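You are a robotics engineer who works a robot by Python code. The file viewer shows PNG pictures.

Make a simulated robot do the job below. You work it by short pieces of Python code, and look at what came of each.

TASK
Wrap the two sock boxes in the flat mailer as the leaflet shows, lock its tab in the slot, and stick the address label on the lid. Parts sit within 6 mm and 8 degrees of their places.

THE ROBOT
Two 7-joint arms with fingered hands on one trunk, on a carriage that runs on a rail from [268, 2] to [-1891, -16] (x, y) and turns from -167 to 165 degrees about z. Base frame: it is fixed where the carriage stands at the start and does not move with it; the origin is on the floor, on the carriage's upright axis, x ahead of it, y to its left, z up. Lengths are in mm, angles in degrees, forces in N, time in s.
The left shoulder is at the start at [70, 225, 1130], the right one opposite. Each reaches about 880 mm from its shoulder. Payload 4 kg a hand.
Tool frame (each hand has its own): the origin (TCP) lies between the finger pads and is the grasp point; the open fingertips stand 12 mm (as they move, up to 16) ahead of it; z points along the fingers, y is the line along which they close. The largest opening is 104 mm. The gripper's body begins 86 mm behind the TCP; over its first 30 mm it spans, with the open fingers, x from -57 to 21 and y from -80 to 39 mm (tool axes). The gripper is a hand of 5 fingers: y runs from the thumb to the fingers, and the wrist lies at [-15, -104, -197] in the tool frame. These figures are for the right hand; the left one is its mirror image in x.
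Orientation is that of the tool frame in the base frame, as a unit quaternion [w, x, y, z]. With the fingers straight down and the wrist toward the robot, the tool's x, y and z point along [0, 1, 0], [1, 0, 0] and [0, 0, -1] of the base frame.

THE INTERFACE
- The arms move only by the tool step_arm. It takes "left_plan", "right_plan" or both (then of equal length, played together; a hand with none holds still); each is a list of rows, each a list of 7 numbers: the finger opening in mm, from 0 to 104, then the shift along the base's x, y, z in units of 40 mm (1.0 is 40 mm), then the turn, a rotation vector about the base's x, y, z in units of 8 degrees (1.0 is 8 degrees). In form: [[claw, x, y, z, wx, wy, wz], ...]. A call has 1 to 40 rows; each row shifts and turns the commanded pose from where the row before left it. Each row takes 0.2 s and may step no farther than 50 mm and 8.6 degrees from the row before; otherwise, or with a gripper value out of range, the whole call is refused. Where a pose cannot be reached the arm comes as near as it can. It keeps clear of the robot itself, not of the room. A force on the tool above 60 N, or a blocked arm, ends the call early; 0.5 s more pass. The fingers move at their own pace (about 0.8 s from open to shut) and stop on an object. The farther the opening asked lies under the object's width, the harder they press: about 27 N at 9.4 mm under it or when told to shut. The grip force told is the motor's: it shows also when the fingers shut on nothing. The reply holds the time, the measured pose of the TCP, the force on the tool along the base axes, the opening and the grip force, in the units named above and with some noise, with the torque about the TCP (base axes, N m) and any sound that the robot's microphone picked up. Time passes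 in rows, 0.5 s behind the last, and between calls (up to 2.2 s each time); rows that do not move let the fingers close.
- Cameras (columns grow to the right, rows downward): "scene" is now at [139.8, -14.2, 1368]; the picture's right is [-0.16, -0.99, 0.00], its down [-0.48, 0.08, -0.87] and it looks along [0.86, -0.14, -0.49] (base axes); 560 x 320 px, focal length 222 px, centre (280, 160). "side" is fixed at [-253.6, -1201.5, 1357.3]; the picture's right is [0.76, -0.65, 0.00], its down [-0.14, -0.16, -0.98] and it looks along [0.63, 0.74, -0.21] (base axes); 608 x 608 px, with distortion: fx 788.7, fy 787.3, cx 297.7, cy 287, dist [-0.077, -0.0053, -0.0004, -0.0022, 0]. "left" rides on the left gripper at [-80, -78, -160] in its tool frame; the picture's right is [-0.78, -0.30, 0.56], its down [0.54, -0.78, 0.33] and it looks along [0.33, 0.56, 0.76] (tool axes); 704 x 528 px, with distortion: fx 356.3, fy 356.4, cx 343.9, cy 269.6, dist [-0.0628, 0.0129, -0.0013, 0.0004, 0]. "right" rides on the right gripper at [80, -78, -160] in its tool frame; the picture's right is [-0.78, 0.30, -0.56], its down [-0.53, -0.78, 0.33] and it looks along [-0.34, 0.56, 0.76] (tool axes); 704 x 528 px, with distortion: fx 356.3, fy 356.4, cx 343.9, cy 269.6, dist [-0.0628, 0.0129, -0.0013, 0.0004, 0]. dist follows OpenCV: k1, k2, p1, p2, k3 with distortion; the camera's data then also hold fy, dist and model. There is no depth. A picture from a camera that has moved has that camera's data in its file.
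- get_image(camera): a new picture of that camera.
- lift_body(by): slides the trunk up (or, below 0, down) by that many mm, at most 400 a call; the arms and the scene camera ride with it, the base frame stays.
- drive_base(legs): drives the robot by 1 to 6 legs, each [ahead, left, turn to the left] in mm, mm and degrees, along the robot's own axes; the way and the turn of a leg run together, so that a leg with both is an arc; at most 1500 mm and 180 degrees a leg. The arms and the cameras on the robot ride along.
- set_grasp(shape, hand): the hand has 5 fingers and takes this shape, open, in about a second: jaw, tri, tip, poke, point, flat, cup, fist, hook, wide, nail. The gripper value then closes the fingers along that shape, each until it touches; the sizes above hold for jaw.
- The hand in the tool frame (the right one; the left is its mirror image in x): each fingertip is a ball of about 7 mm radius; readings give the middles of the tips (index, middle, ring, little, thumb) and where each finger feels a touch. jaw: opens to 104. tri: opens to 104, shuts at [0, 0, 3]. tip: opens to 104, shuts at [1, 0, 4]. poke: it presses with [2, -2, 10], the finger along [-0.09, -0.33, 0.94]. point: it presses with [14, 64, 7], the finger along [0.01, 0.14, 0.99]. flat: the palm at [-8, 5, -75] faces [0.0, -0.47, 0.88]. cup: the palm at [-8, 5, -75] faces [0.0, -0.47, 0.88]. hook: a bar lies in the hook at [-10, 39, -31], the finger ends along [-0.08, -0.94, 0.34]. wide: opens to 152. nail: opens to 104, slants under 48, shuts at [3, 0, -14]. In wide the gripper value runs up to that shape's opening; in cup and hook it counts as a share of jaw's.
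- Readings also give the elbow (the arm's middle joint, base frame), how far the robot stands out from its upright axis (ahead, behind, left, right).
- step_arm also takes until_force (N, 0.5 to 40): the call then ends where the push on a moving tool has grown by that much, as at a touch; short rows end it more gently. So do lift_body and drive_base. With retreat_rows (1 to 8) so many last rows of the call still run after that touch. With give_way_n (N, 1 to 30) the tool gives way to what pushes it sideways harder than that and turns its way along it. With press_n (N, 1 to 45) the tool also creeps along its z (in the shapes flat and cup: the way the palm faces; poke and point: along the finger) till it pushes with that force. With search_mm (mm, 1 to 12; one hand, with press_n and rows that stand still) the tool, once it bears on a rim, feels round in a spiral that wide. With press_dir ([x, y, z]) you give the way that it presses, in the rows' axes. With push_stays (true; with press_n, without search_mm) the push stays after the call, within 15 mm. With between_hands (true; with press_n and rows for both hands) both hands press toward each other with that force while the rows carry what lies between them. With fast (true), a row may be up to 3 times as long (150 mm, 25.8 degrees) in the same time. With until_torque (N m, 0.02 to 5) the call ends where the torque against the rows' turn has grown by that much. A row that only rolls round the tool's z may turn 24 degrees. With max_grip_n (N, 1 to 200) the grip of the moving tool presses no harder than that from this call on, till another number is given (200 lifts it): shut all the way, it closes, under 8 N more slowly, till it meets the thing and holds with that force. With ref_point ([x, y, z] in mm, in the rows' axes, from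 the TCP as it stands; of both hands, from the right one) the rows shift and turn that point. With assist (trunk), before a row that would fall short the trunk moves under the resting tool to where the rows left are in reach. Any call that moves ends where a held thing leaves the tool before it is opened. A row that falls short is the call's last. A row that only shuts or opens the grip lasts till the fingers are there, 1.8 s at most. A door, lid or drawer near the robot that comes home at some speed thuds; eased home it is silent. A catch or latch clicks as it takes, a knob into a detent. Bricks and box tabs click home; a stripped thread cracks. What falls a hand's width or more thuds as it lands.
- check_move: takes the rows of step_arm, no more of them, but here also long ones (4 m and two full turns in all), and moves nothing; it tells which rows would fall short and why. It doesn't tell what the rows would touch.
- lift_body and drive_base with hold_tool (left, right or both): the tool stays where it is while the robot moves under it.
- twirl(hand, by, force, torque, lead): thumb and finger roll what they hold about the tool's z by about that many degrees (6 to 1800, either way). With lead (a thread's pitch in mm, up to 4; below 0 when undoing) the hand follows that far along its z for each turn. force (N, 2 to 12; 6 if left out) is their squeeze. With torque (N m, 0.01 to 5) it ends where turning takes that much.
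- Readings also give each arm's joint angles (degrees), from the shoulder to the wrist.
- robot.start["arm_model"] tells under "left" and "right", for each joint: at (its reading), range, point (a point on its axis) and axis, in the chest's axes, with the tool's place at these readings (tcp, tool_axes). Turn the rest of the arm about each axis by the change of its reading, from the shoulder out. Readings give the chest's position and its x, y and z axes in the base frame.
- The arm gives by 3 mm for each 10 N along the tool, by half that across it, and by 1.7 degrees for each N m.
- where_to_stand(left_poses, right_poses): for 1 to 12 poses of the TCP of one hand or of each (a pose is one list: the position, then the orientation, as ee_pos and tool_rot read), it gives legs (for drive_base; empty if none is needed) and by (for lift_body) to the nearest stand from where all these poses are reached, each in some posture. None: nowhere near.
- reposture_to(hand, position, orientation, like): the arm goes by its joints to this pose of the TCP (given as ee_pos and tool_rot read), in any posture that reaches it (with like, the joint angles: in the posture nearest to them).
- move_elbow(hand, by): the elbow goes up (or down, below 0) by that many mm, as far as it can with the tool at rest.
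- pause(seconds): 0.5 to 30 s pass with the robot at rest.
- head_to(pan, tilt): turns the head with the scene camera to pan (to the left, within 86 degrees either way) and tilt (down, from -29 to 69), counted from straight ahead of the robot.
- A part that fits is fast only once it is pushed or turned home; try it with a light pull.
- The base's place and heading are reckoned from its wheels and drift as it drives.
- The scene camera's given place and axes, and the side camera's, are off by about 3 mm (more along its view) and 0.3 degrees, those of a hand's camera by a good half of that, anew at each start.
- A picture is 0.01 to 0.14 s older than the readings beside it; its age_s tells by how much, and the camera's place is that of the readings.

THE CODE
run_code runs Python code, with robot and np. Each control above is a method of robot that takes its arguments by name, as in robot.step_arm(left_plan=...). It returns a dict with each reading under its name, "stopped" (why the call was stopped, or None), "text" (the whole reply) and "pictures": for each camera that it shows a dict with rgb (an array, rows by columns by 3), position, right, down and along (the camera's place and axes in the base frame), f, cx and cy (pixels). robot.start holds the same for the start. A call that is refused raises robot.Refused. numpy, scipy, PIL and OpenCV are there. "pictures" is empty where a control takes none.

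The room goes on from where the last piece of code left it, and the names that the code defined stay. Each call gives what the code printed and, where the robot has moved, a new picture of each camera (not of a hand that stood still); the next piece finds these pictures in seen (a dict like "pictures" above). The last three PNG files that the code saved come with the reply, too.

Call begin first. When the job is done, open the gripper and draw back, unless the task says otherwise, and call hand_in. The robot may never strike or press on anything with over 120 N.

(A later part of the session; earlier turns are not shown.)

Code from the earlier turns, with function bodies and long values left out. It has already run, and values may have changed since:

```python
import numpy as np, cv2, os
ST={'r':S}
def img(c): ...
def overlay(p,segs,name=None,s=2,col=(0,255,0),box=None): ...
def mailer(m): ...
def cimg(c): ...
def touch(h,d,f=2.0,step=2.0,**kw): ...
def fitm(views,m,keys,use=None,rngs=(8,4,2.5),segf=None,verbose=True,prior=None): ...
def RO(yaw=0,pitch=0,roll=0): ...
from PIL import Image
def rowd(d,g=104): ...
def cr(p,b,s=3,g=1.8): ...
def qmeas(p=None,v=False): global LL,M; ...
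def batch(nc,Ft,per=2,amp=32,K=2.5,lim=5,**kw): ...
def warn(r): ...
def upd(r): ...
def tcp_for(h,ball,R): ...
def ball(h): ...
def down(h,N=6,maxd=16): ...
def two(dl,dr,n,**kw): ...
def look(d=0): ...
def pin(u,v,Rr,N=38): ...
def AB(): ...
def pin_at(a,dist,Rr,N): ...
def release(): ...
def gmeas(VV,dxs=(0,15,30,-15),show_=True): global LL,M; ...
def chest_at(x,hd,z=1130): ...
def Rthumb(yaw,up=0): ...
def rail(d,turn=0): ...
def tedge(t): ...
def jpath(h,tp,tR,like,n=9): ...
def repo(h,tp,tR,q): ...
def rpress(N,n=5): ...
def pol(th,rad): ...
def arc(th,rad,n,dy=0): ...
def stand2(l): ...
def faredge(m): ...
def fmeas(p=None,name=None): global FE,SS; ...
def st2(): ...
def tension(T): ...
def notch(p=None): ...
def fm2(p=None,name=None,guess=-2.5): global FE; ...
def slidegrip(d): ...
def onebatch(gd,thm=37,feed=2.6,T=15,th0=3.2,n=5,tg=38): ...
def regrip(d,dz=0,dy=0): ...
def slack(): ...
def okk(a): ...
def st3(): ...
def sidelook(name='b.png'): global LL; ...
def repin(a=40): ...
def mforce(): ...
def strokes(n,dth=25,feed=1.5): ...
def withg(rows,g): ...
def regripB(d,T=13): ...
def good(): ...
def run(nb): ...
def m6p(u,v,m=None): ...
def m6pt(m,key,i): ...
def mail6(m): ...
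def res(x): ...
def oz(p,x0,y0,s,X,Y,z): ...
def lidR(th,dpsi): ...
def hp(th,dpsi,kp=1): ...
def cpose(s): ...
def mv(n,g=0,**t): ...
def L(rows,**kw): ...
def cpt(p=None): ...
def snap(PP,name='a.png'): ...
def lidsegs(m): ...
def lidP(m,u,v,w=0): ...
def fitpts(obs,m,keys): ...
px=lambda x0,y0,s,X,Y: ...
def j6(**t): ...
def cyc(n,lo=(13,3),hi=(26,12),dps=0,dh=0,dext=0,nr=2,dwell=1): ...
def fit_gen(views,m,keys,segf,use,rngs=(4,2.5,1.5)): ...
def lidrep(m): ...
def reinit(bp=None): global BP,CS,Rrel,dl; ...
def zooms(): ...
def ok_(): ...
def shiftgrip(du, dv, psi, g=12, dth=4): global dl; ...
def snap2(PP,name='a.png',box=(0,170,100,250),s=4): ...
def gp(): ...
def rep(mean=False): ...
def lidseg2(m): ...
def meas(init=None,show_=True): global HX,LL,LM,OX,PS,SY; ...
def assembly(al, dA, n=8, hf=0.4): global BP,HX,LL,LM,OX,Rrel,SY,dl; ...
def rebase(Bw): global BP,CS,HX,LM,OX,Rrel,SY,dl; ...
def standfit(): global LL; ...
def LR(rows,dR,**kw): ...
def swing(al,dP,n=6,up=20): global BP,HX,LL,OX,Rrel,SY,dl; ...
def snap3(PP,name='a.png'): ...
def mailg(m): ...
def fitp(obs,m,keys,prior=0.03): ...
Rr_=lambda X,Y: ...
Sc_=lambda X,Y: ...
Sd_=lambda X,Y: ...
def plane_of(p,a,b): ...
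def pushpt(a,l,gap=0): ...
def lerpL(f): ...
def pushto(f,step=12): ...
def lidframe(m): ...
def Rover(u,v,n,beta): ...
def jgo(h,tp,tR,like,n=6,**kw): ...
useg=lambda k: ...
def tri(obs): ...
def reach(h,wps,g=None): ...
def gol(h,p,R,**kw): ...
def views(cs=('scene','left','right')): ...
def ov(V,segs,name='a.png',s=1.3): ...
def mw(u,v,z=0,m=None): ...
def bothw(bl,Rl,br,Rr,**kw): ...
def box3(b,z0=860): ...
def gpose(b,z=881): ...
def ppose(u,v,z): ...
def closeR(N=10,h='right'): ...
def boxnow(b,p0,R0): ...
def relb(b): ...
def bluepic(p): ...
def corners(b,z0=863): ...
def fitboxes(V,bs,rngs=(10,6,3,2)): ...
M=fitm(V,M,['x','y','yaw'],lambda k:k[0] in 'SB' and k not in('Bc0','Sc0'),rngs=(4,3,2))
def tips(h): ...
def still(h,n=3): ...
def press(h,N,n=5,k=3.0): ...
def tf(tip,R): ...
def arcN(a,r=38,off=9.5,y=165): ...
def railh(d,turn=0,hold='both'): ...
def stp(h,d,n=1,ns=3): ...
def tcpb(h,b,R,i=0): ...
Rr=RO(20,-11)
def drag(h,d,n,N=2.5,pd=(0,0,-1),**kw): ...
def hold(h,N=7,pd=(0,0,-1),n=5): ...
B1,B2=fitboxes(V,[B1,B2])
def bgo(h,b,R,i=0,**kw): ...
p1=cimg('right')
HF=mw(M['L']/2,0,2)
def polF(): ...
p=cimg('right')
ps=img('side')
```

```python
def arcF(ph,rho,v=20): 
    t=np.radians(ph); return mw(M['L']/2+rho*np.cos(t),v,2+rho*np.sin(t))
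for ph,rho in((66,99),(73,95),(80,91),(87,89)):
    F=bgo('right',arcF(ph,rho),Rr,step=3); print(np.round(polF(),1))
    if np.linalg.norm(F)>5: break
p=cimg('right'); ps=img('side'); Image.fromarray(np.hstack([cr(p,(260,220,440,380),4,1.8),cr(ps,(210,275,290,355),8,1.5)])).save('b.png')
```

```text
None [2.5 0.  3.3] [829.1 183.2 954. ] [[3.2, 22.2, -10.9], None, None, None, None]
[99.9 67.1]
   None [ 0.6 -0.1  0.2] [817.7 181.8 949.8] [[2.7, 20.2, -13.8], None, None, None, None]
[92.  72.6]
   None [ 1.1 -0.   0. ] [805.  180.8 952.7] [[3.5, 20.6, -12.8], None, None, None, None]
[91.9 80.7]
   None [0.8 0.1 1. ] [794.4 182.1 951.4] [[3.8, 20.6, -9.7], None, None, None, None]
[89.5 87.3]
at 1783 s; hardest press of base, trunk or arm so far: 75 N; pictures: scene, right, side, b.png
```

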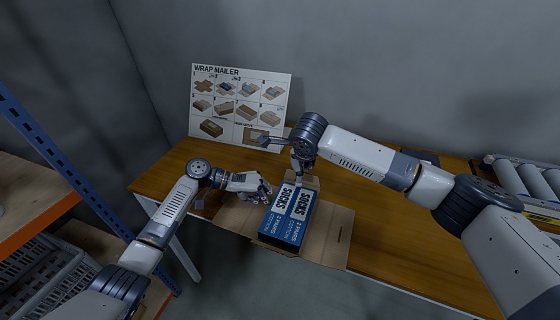

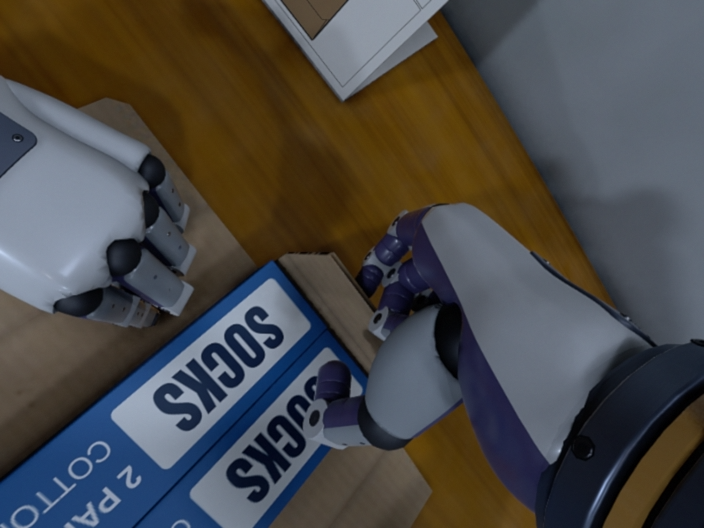

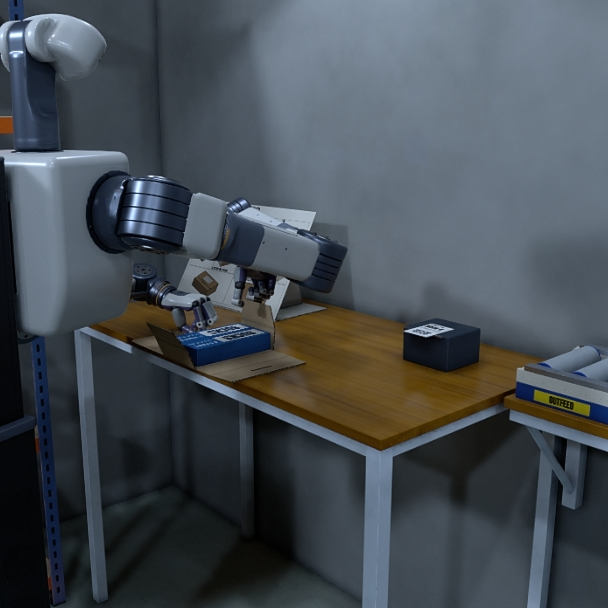

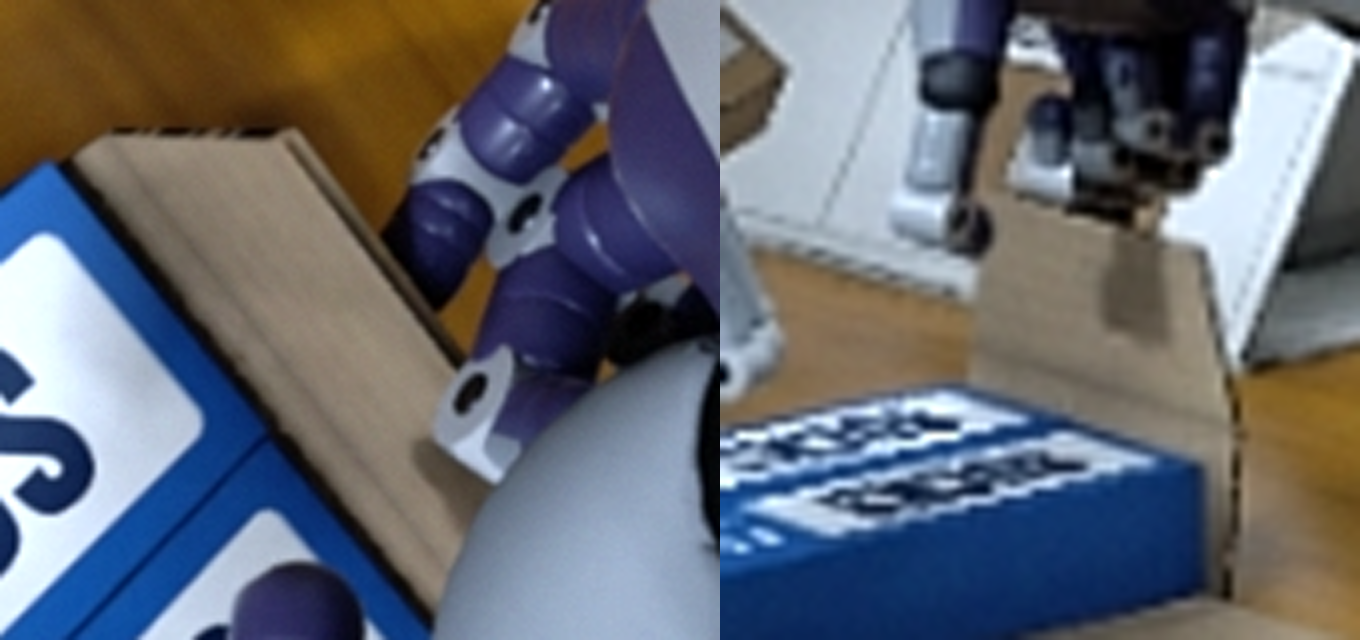

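```python
for ph,rho in((94,88),(100,87),(105,86)):
    F=bgo('right',arcF(ph,rho),Rr,step=3); print(np.round(polF(),1))
    if np.linalg.norm(F)>5: break
V=views(); ps=img('side')
m=fitm(V,M,['x','y','yaw'],use=lambda k:k[0] in'SBs' and k[1]!='c')
m=fitm(V+[('side',ps)],{**m,'aF':97,'aF2':30},['aF','aF2'],use=lambda k:k[0] in'F' and k[1]!='c',rngs=(6,3,2)); M.update(m)
ov(V,list(mailer(m).values()))
Image.fromarray(np.hstack([overlay(ps,list(mailer(m).values()),s=8,box=(140,280,310,390))])).save('b.png')
```

```text
None [1.8 0.3 0.1] [782.6 182.6 950. ] [[5.0, 22.6, -6.5], None, None, None, None]
[88.3 94.9]
   None [1.1 0.1 0.9] [775.7 182.4 949. ] [[4.5, 22.0, -5.4], None, None, None, None]
[88.2 99.5]
   None [2.5 1.2 2.3] [769.1 180.6 942.6] [[5.7, 22.6, -5.7], None, None, None, None]
[ 83.3 104.7]
{'x': 688.6, 'y': 159.3, 'yaw': 0.7} n 269 med 0.41
{'aF': 108.2, 'aF2': 7.2} n 115 med 0.38
at 1789 s; hardest press of base, trunk or arm so far: 75 N; pictures: scene, right, side, a.png, b.png
```

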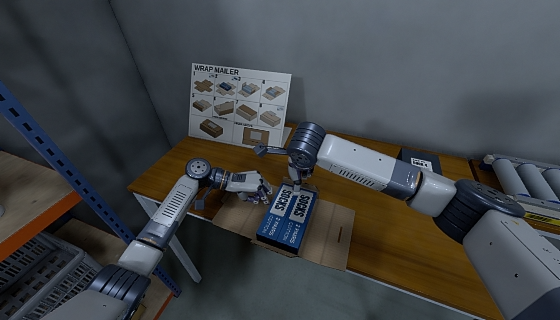

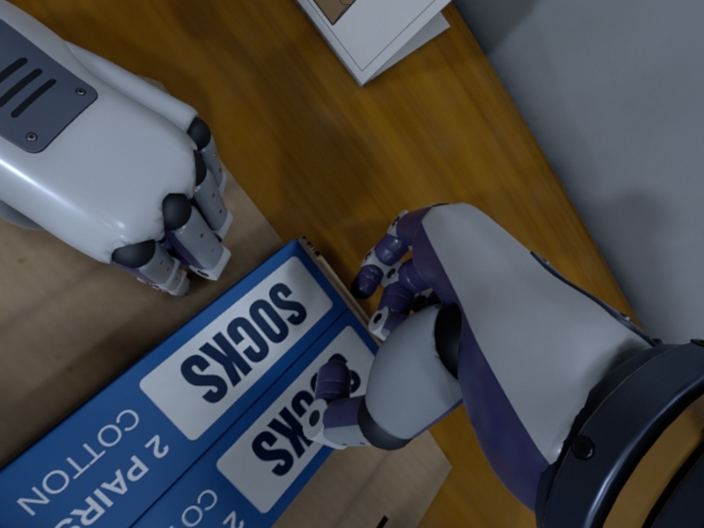

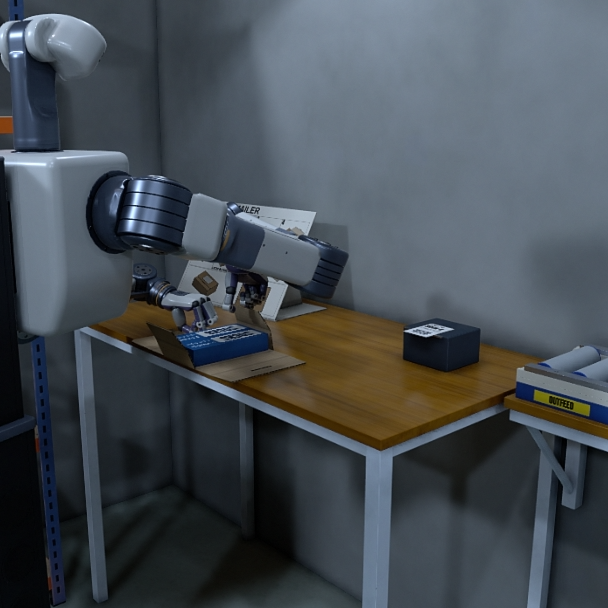

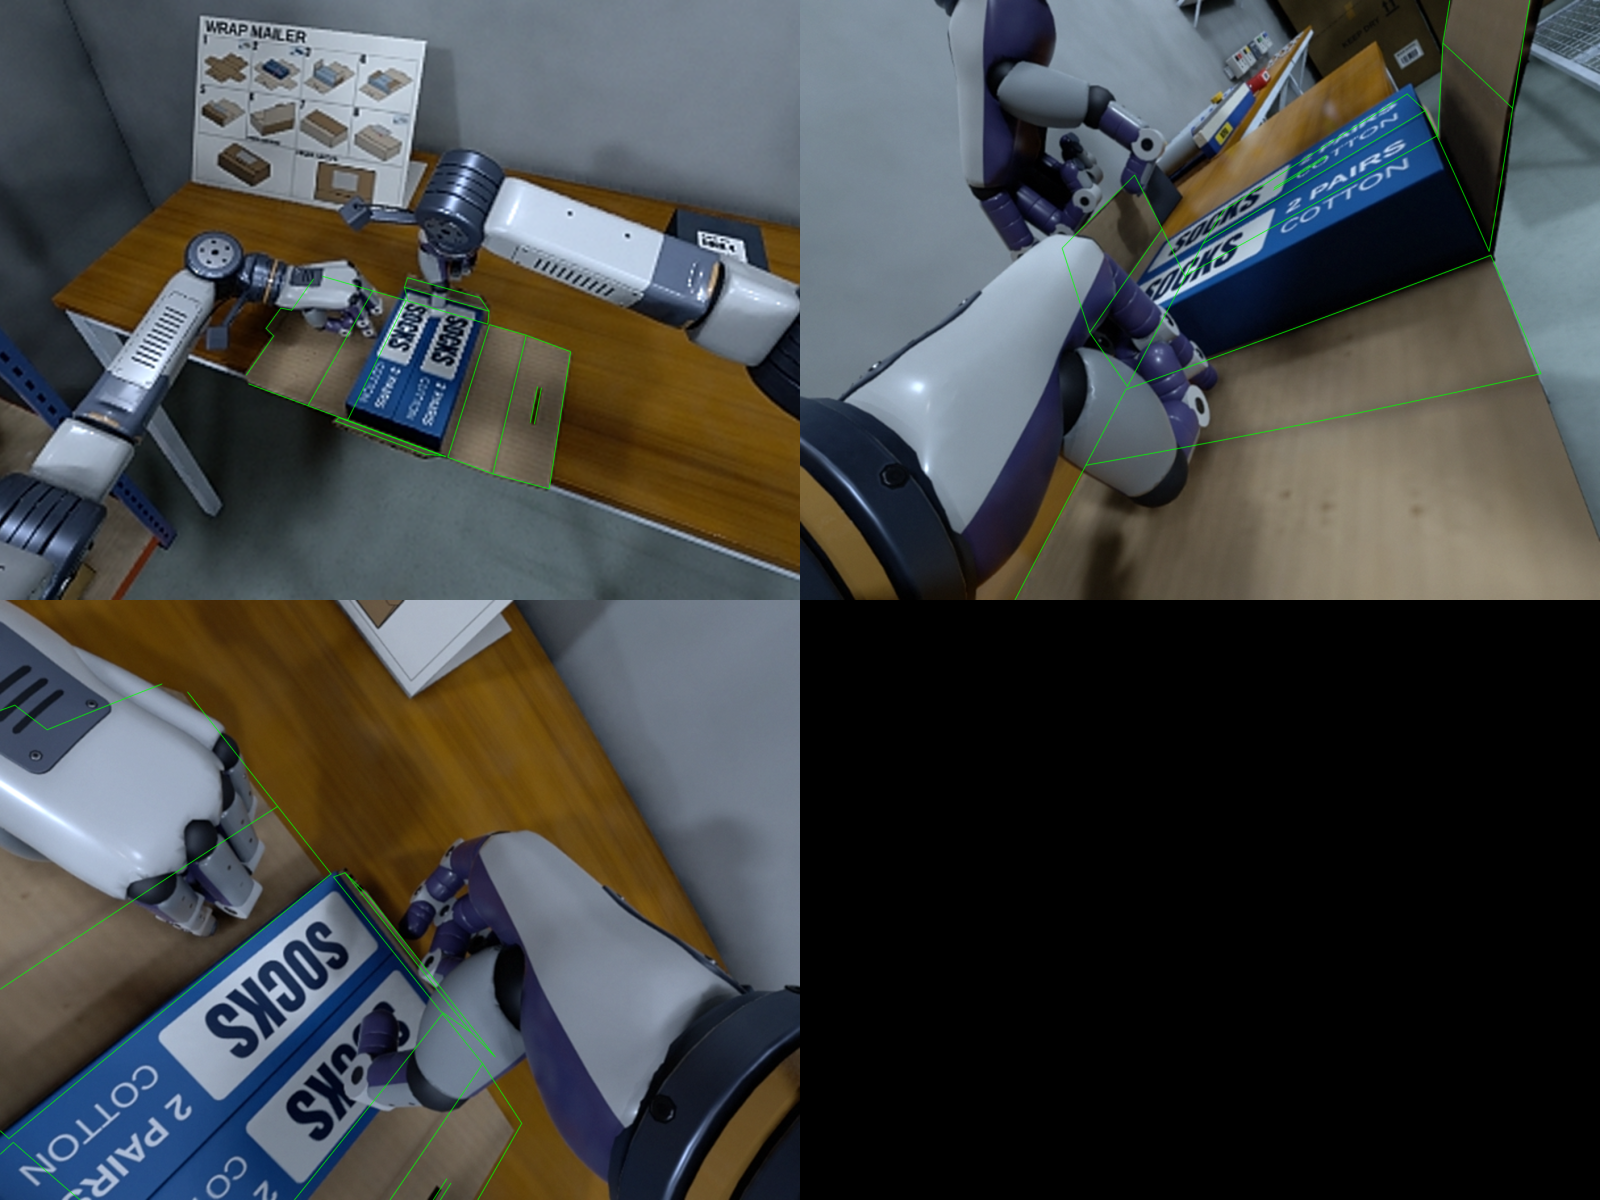

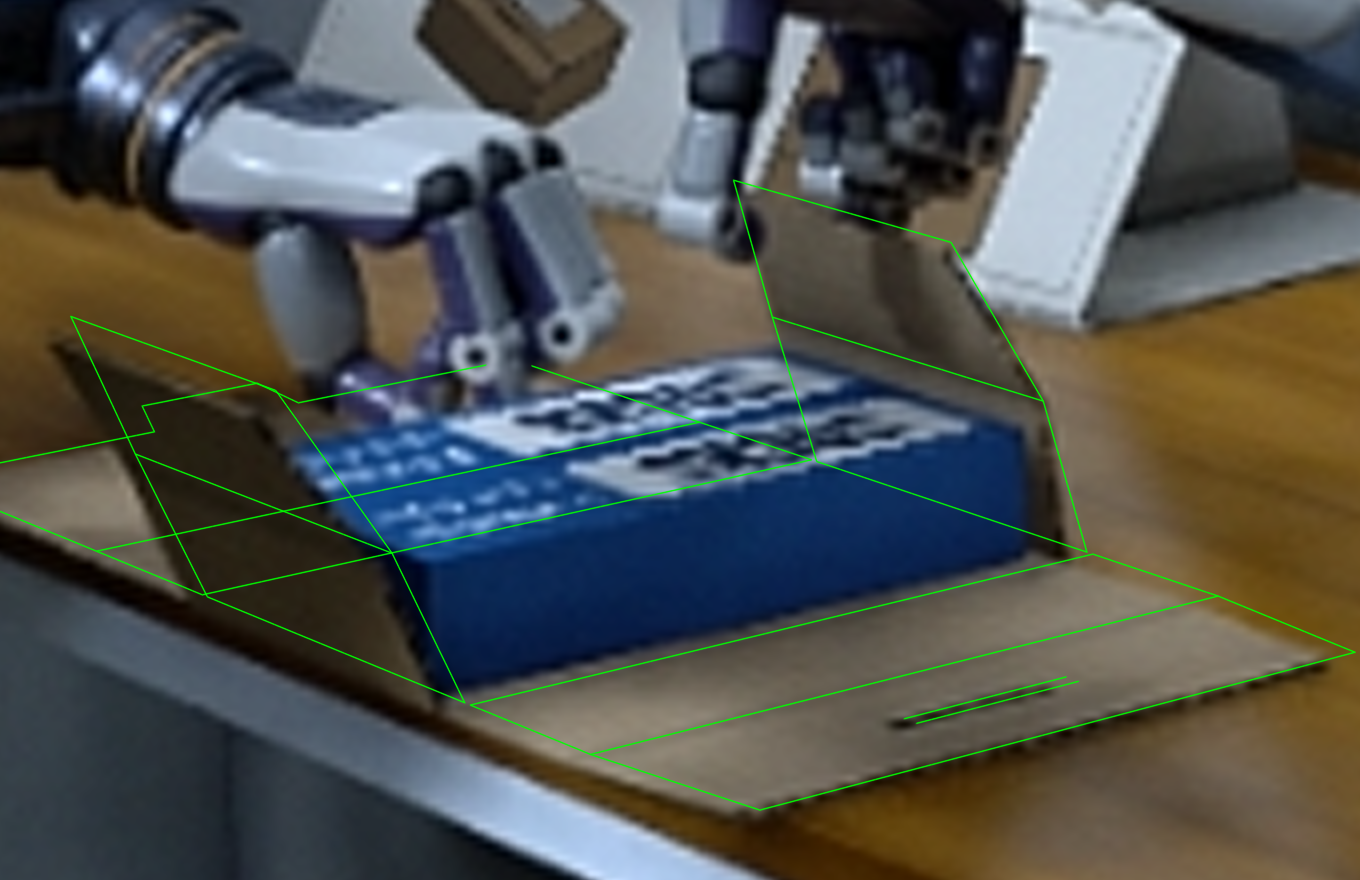

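```python
def ptF(a,psi,d=35,off=9.5,v=15,sg=1):
    a=np.radians(a);s=np.radians(psi)
    u=M['L']/2+48.2*np.cos(a)+d*np.cos(s)+off*np.sin(s); z=2+48.2*np.sin(a)+d*np.sin(s)-off*np.cos(s)
    return mw(sg*u,v,z)
for psi in(135,150,165,177,185):
    F=bgo('right',ptF(102,psi),Rr,step=3)
    if np.linalg.norm(F)>5: break
V=views(); ps=img('side')
m=fitm(V,{**M,'aF':100,'aF2':85},['aF','aF2'],use=lambda k:k[0] in'F' and k[1]!='c',rngs=(8,4,2))
ov(V,list(mailer(m).values())); Image.fromarray(cr(ps,(140,280,310,390),8,1.4)).save('b.png')
```

```text
None [3.6 0.7 1.3] [762.5 174.  942.5] [[5.8, 22.4, -5.8], None, None, None, None]
   None [ 2.3 -0.8  2.2] [754.9 174.1 934. ] [[5.4, 21.6, -6.1], None, None, None, None]
   None [ 0.9 -0.3  2.5] [749.8 176.7 926.9] [[5.0, 22.8, -5.8], None, None, None, None]
   None [1.  0.2 2.3] [746.9 175.8 919.4] [[4.4, 23.8, -6.9], None, None, None, None]
   None [-0.  -0.1  2.5] [745.6 176.6 917.7] [[3.7, 30.9, -8.4], None, None, None, None]
{'aF': 108.3, 'aF2': 69.8} n 75 med 0.73
at 1798 s; hardest press of base, trunk or arm so far: 75 N; pictures: scene, right, side, a.png, b.png
```

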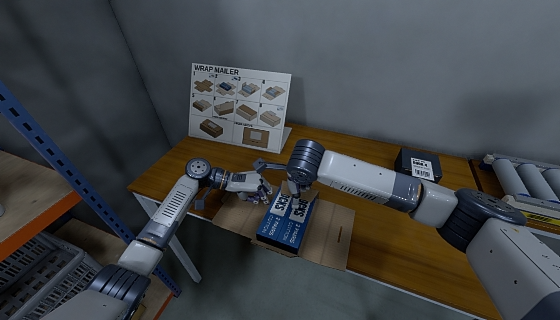

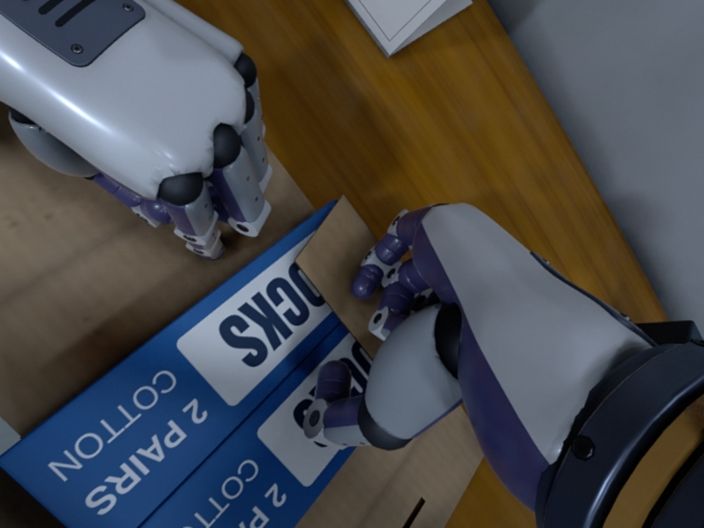

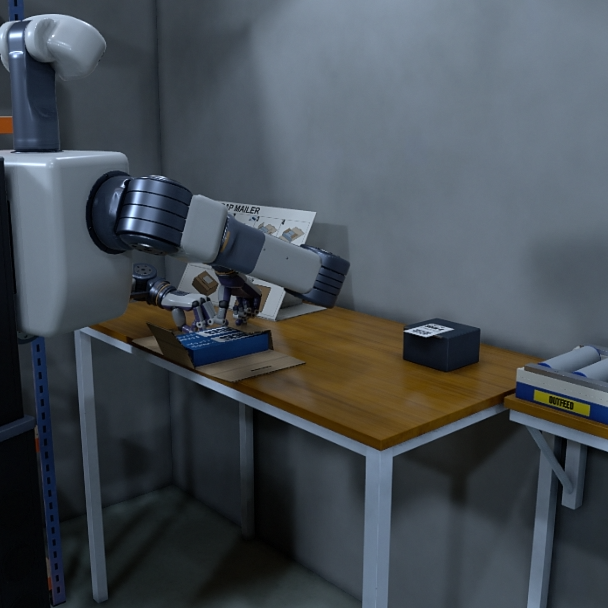

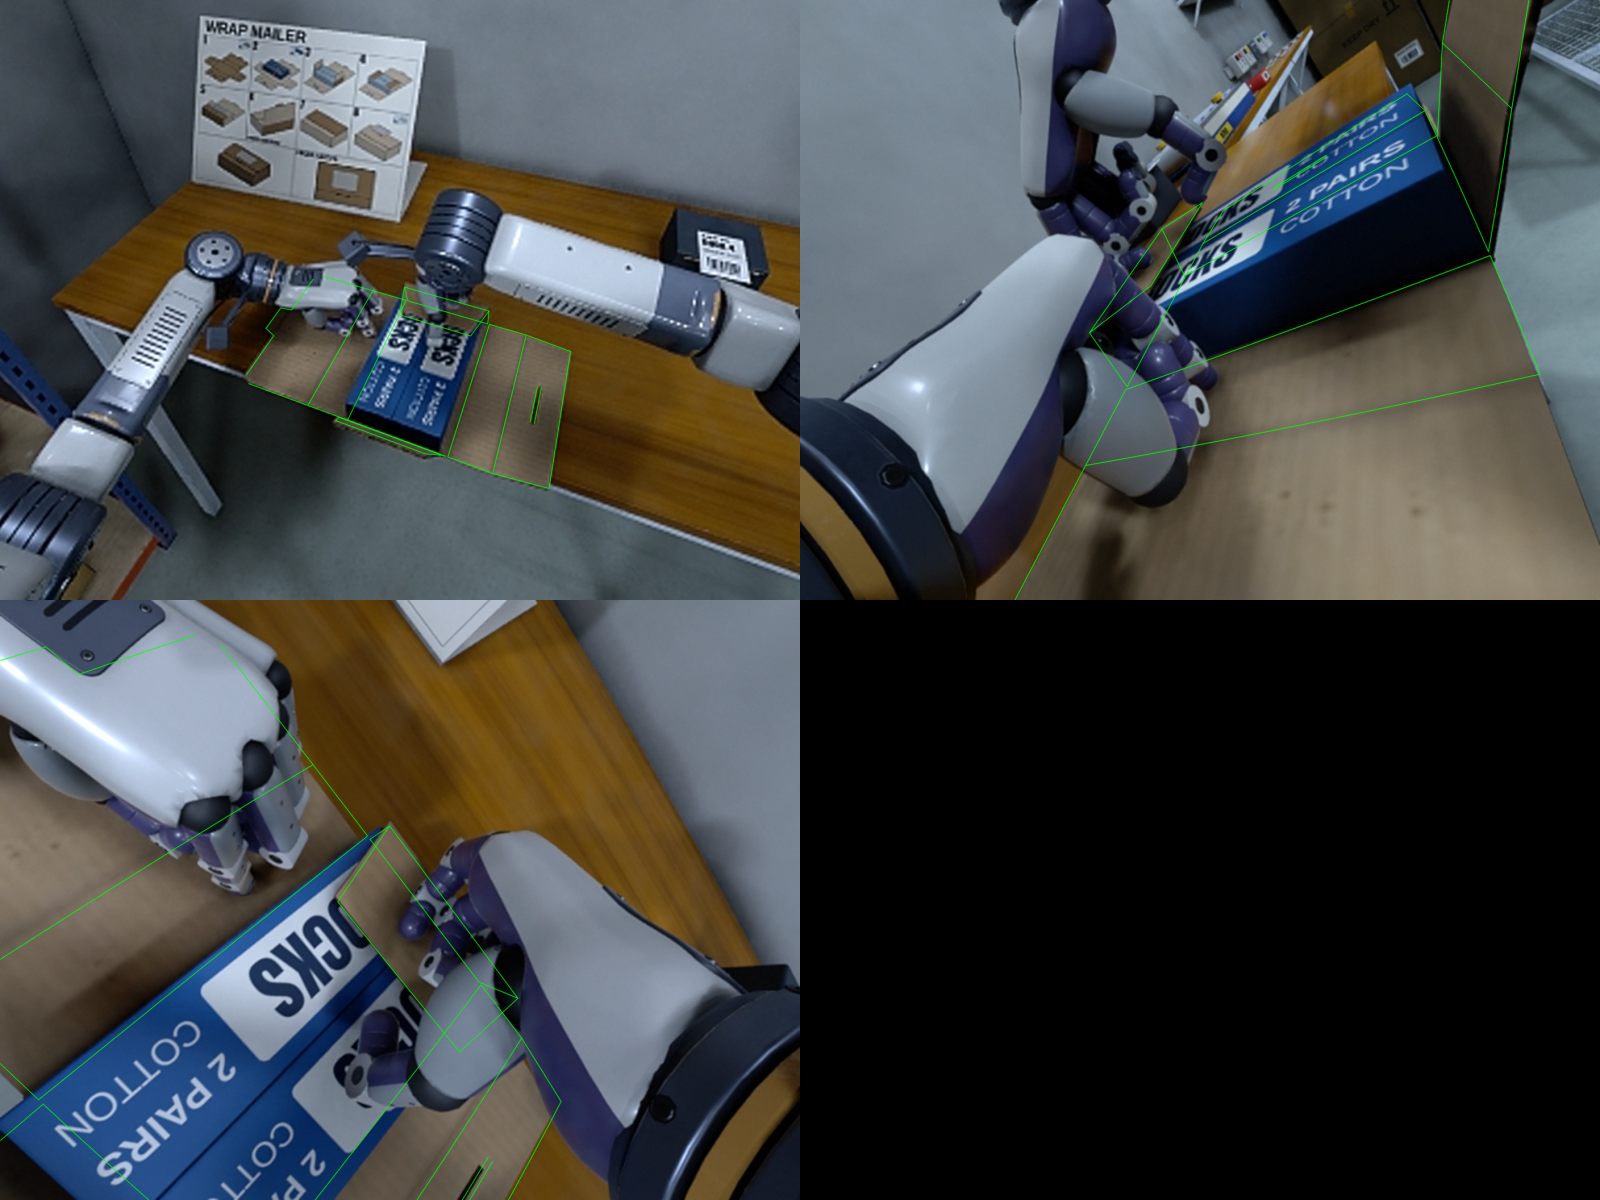

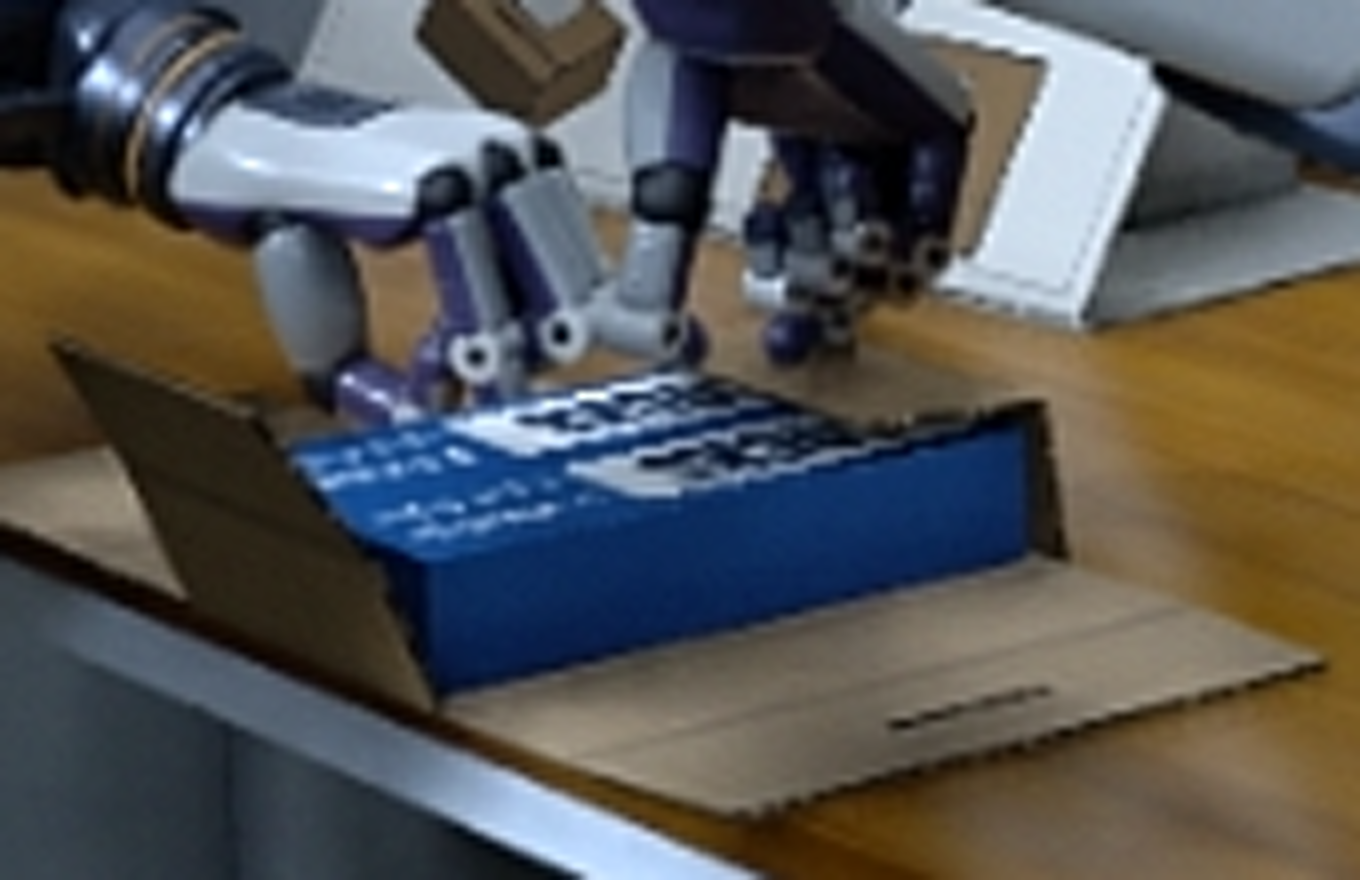

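```python
F=stp('right',(0,0,-2.5),2)
if F[2]<3.2: F=stp('right',(0,0,-1.5),2)
for i in range(3): F=stp('right',(5,0,0),3)
V=views(); ps=img('side')
m=fitm(V,{**M,'aF':92,'aF2':92},['aF','aF2'],use=lambda k:k[0] in'F' and k[1]!='c',rngs=(8,4,2))
ov(V,list(mailer(m).values())); Image.fromarray(cr(ps,(140,280,310,390),8,1.4)).save('b.png')
```

```text
[0.4 0.2 2.7] [744.3 175.4 914.2] [3.9, 31.0, -6.9]
   [-0.1 -0.4  3.7] [746.3 174.9 914.2] [4.5, 30.6, -7.9]
   [-1.  1.  4.] [748.2 175.4 913.3] [-0.2, 44.1, -11.9]
   [-1.2 -0.2  3.9] [754.2 174.6 914.5] [-0.3, 44.1, -12.1]
   [-1.1 -0.9  3.2] [760.6 174.4 914.8] [3.9, 31.3, -6.8]
{'aF': 93.6, 'aF2': 96.5} n 63 med 0.5
at 1806 s; hardest press of base, trunk or arm so far: 75 N; pictures: scene, right, side, a.png, b.png
```

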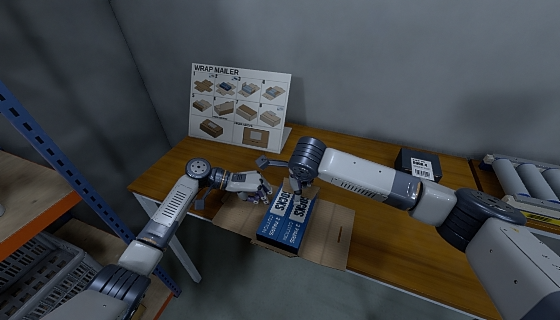

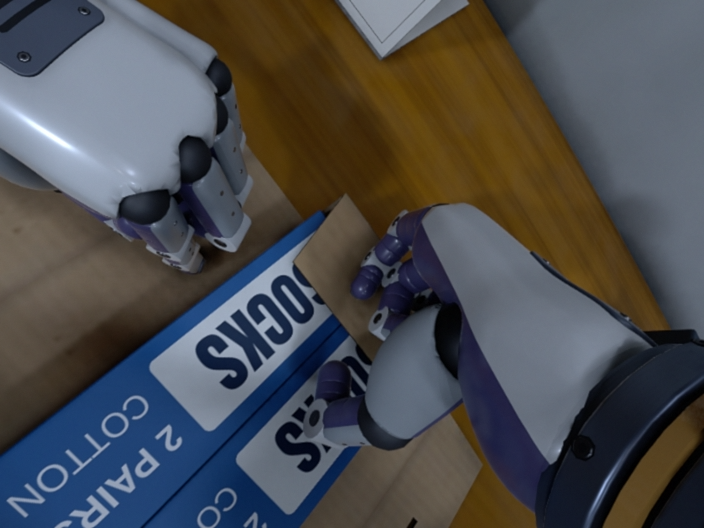

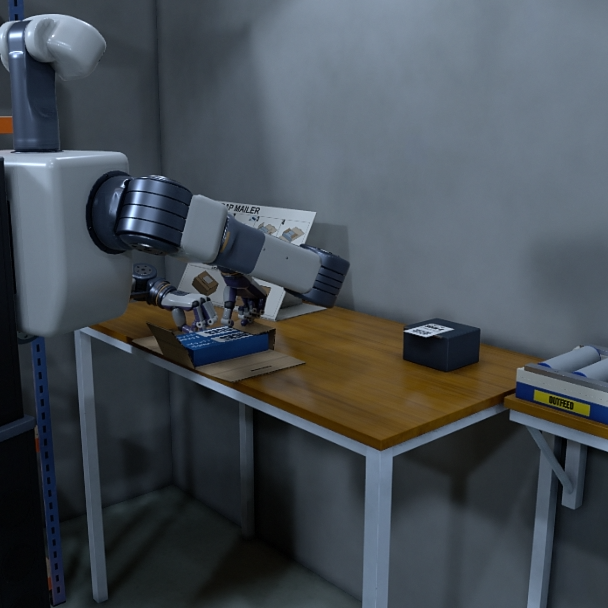

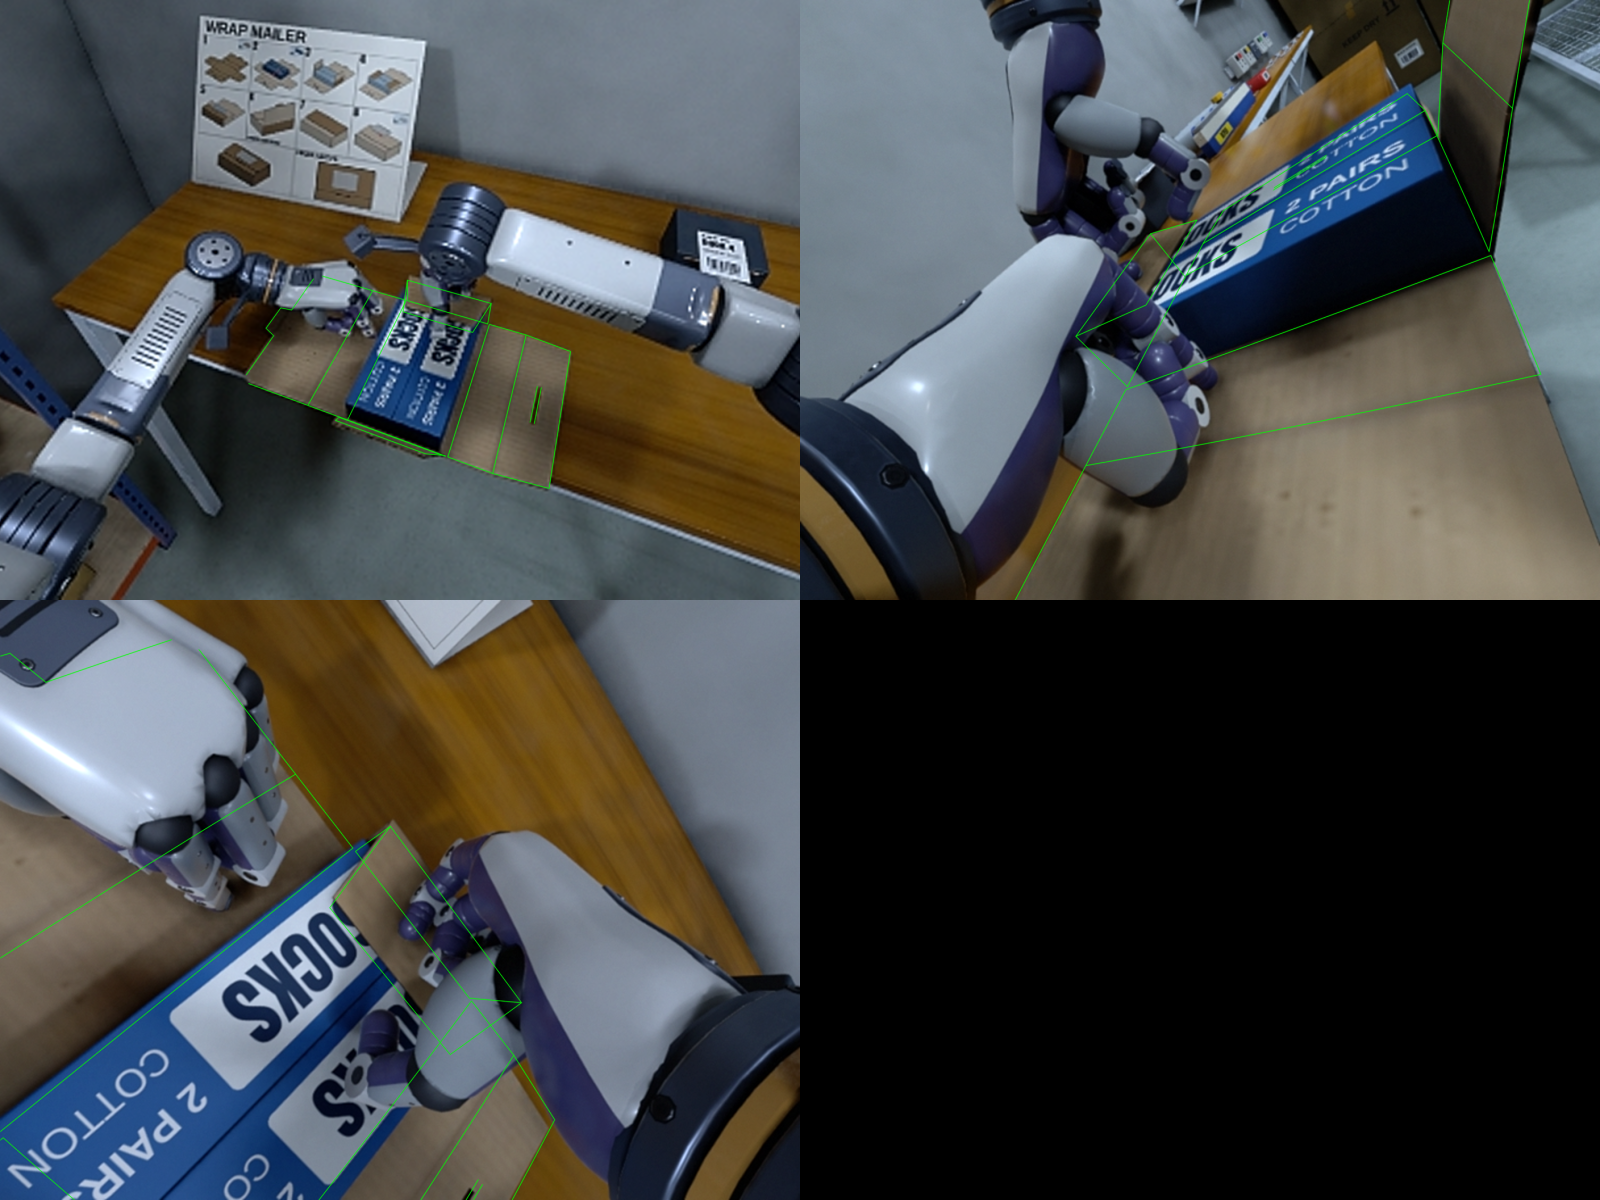

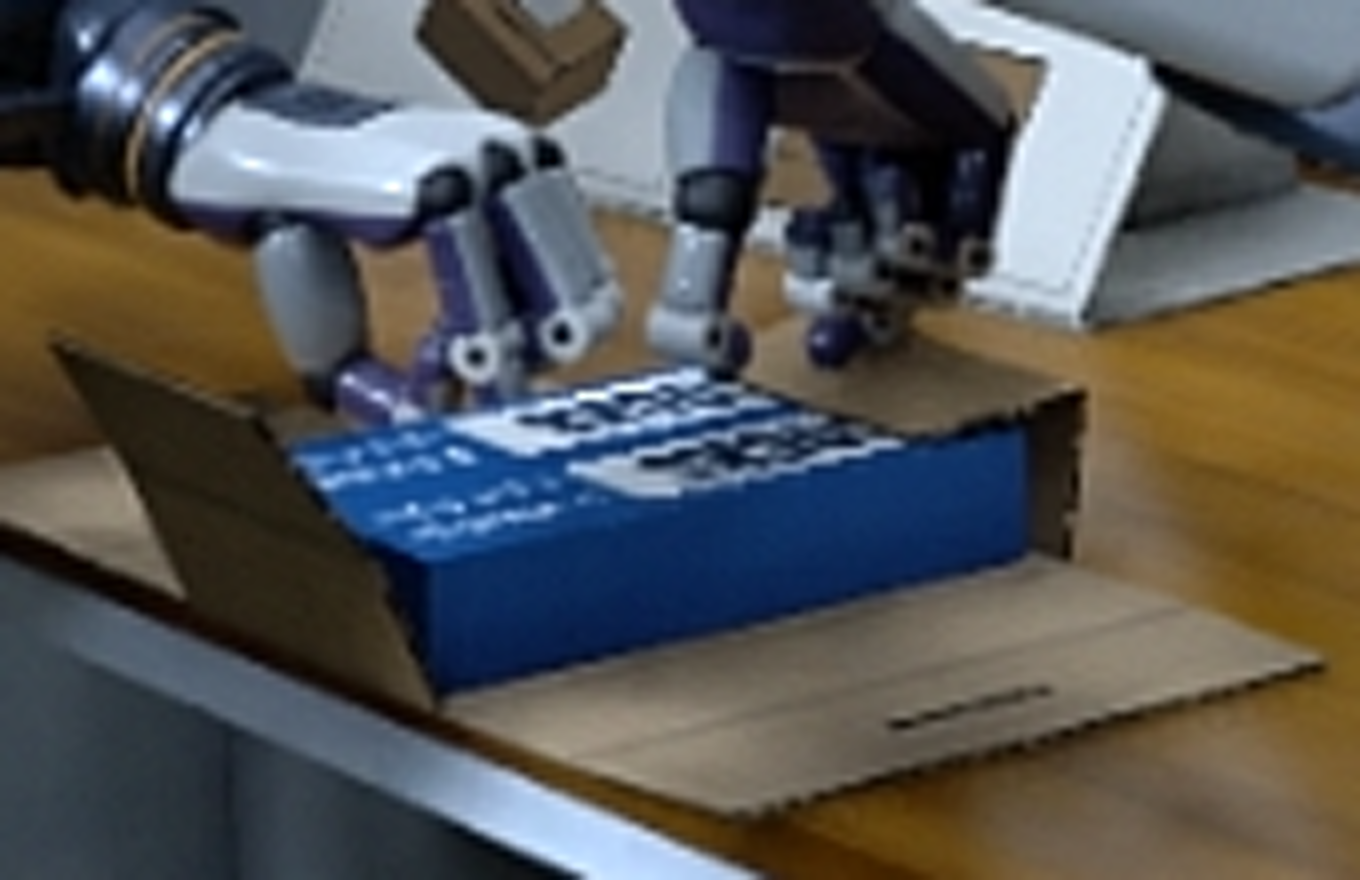

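```python
F=stp('right',(4,0,0),3)
bgo('right',mw(90,15,75),Rr,step=4); bgo('right',mw(110,10,115),Rr,step=8)
Rr2=RO(60,10); gol('right',mw(60,-130,130),Rr2,quiet=True); still('right',3)
V=views(); ps=img('side')
m=fitm(V,M,['x','y','yaw'],use=lambda k:k[0] in'SBs' and k[1]!='c')
m=fitm(V,{**m,'aF':70,'aF2':68},['aF','aF2','aN','aN2'],use=lambda k:k[0] in'FN' and k[1]!='c',rngs=(10,5,2)); M.update(m)
B1,B2=fitboxes(V,[{**B1,'x':B1['x']-8},{**B2,'x':B2['x']-5}])
ov(V,list(mailer(m).values())); Image.fromarray(cr(ps,(140,280,310,390),8,1.4)).save('b.png')
```

```text
[-1.1  0.2  3.4] [763.6 175.3 914.2] [3.8, 31.2, -7.4]
   None [ 0.   0.1 -0. ] [779.  173.4 933.8] [[3.8, 31.2, -7.4], None, None, None, None]
   None [-0.3 -0.2  0. ] [798.6 169.6 973.3] [[3.8, 31.2, -7.4], None, None, None, None]
{'x': 688.7, 'y': 162.9, 'yaw': 0.5} n 325 med 0.57
{'aF': 80.7, 'aF2': 46.6, 'aN': 64.8, 'aN2': 2.3} n 164 med 0.37
  n 231 med 0.6
  on base u -3.2 v 30.9 yaw 1.5
  on base u -4.5 v -24.3 yaw -0.7
at 1815 s; hardest press of base, trunk or arm so far: 75 N; pictures: scene, right, side, a.png, b.png
```

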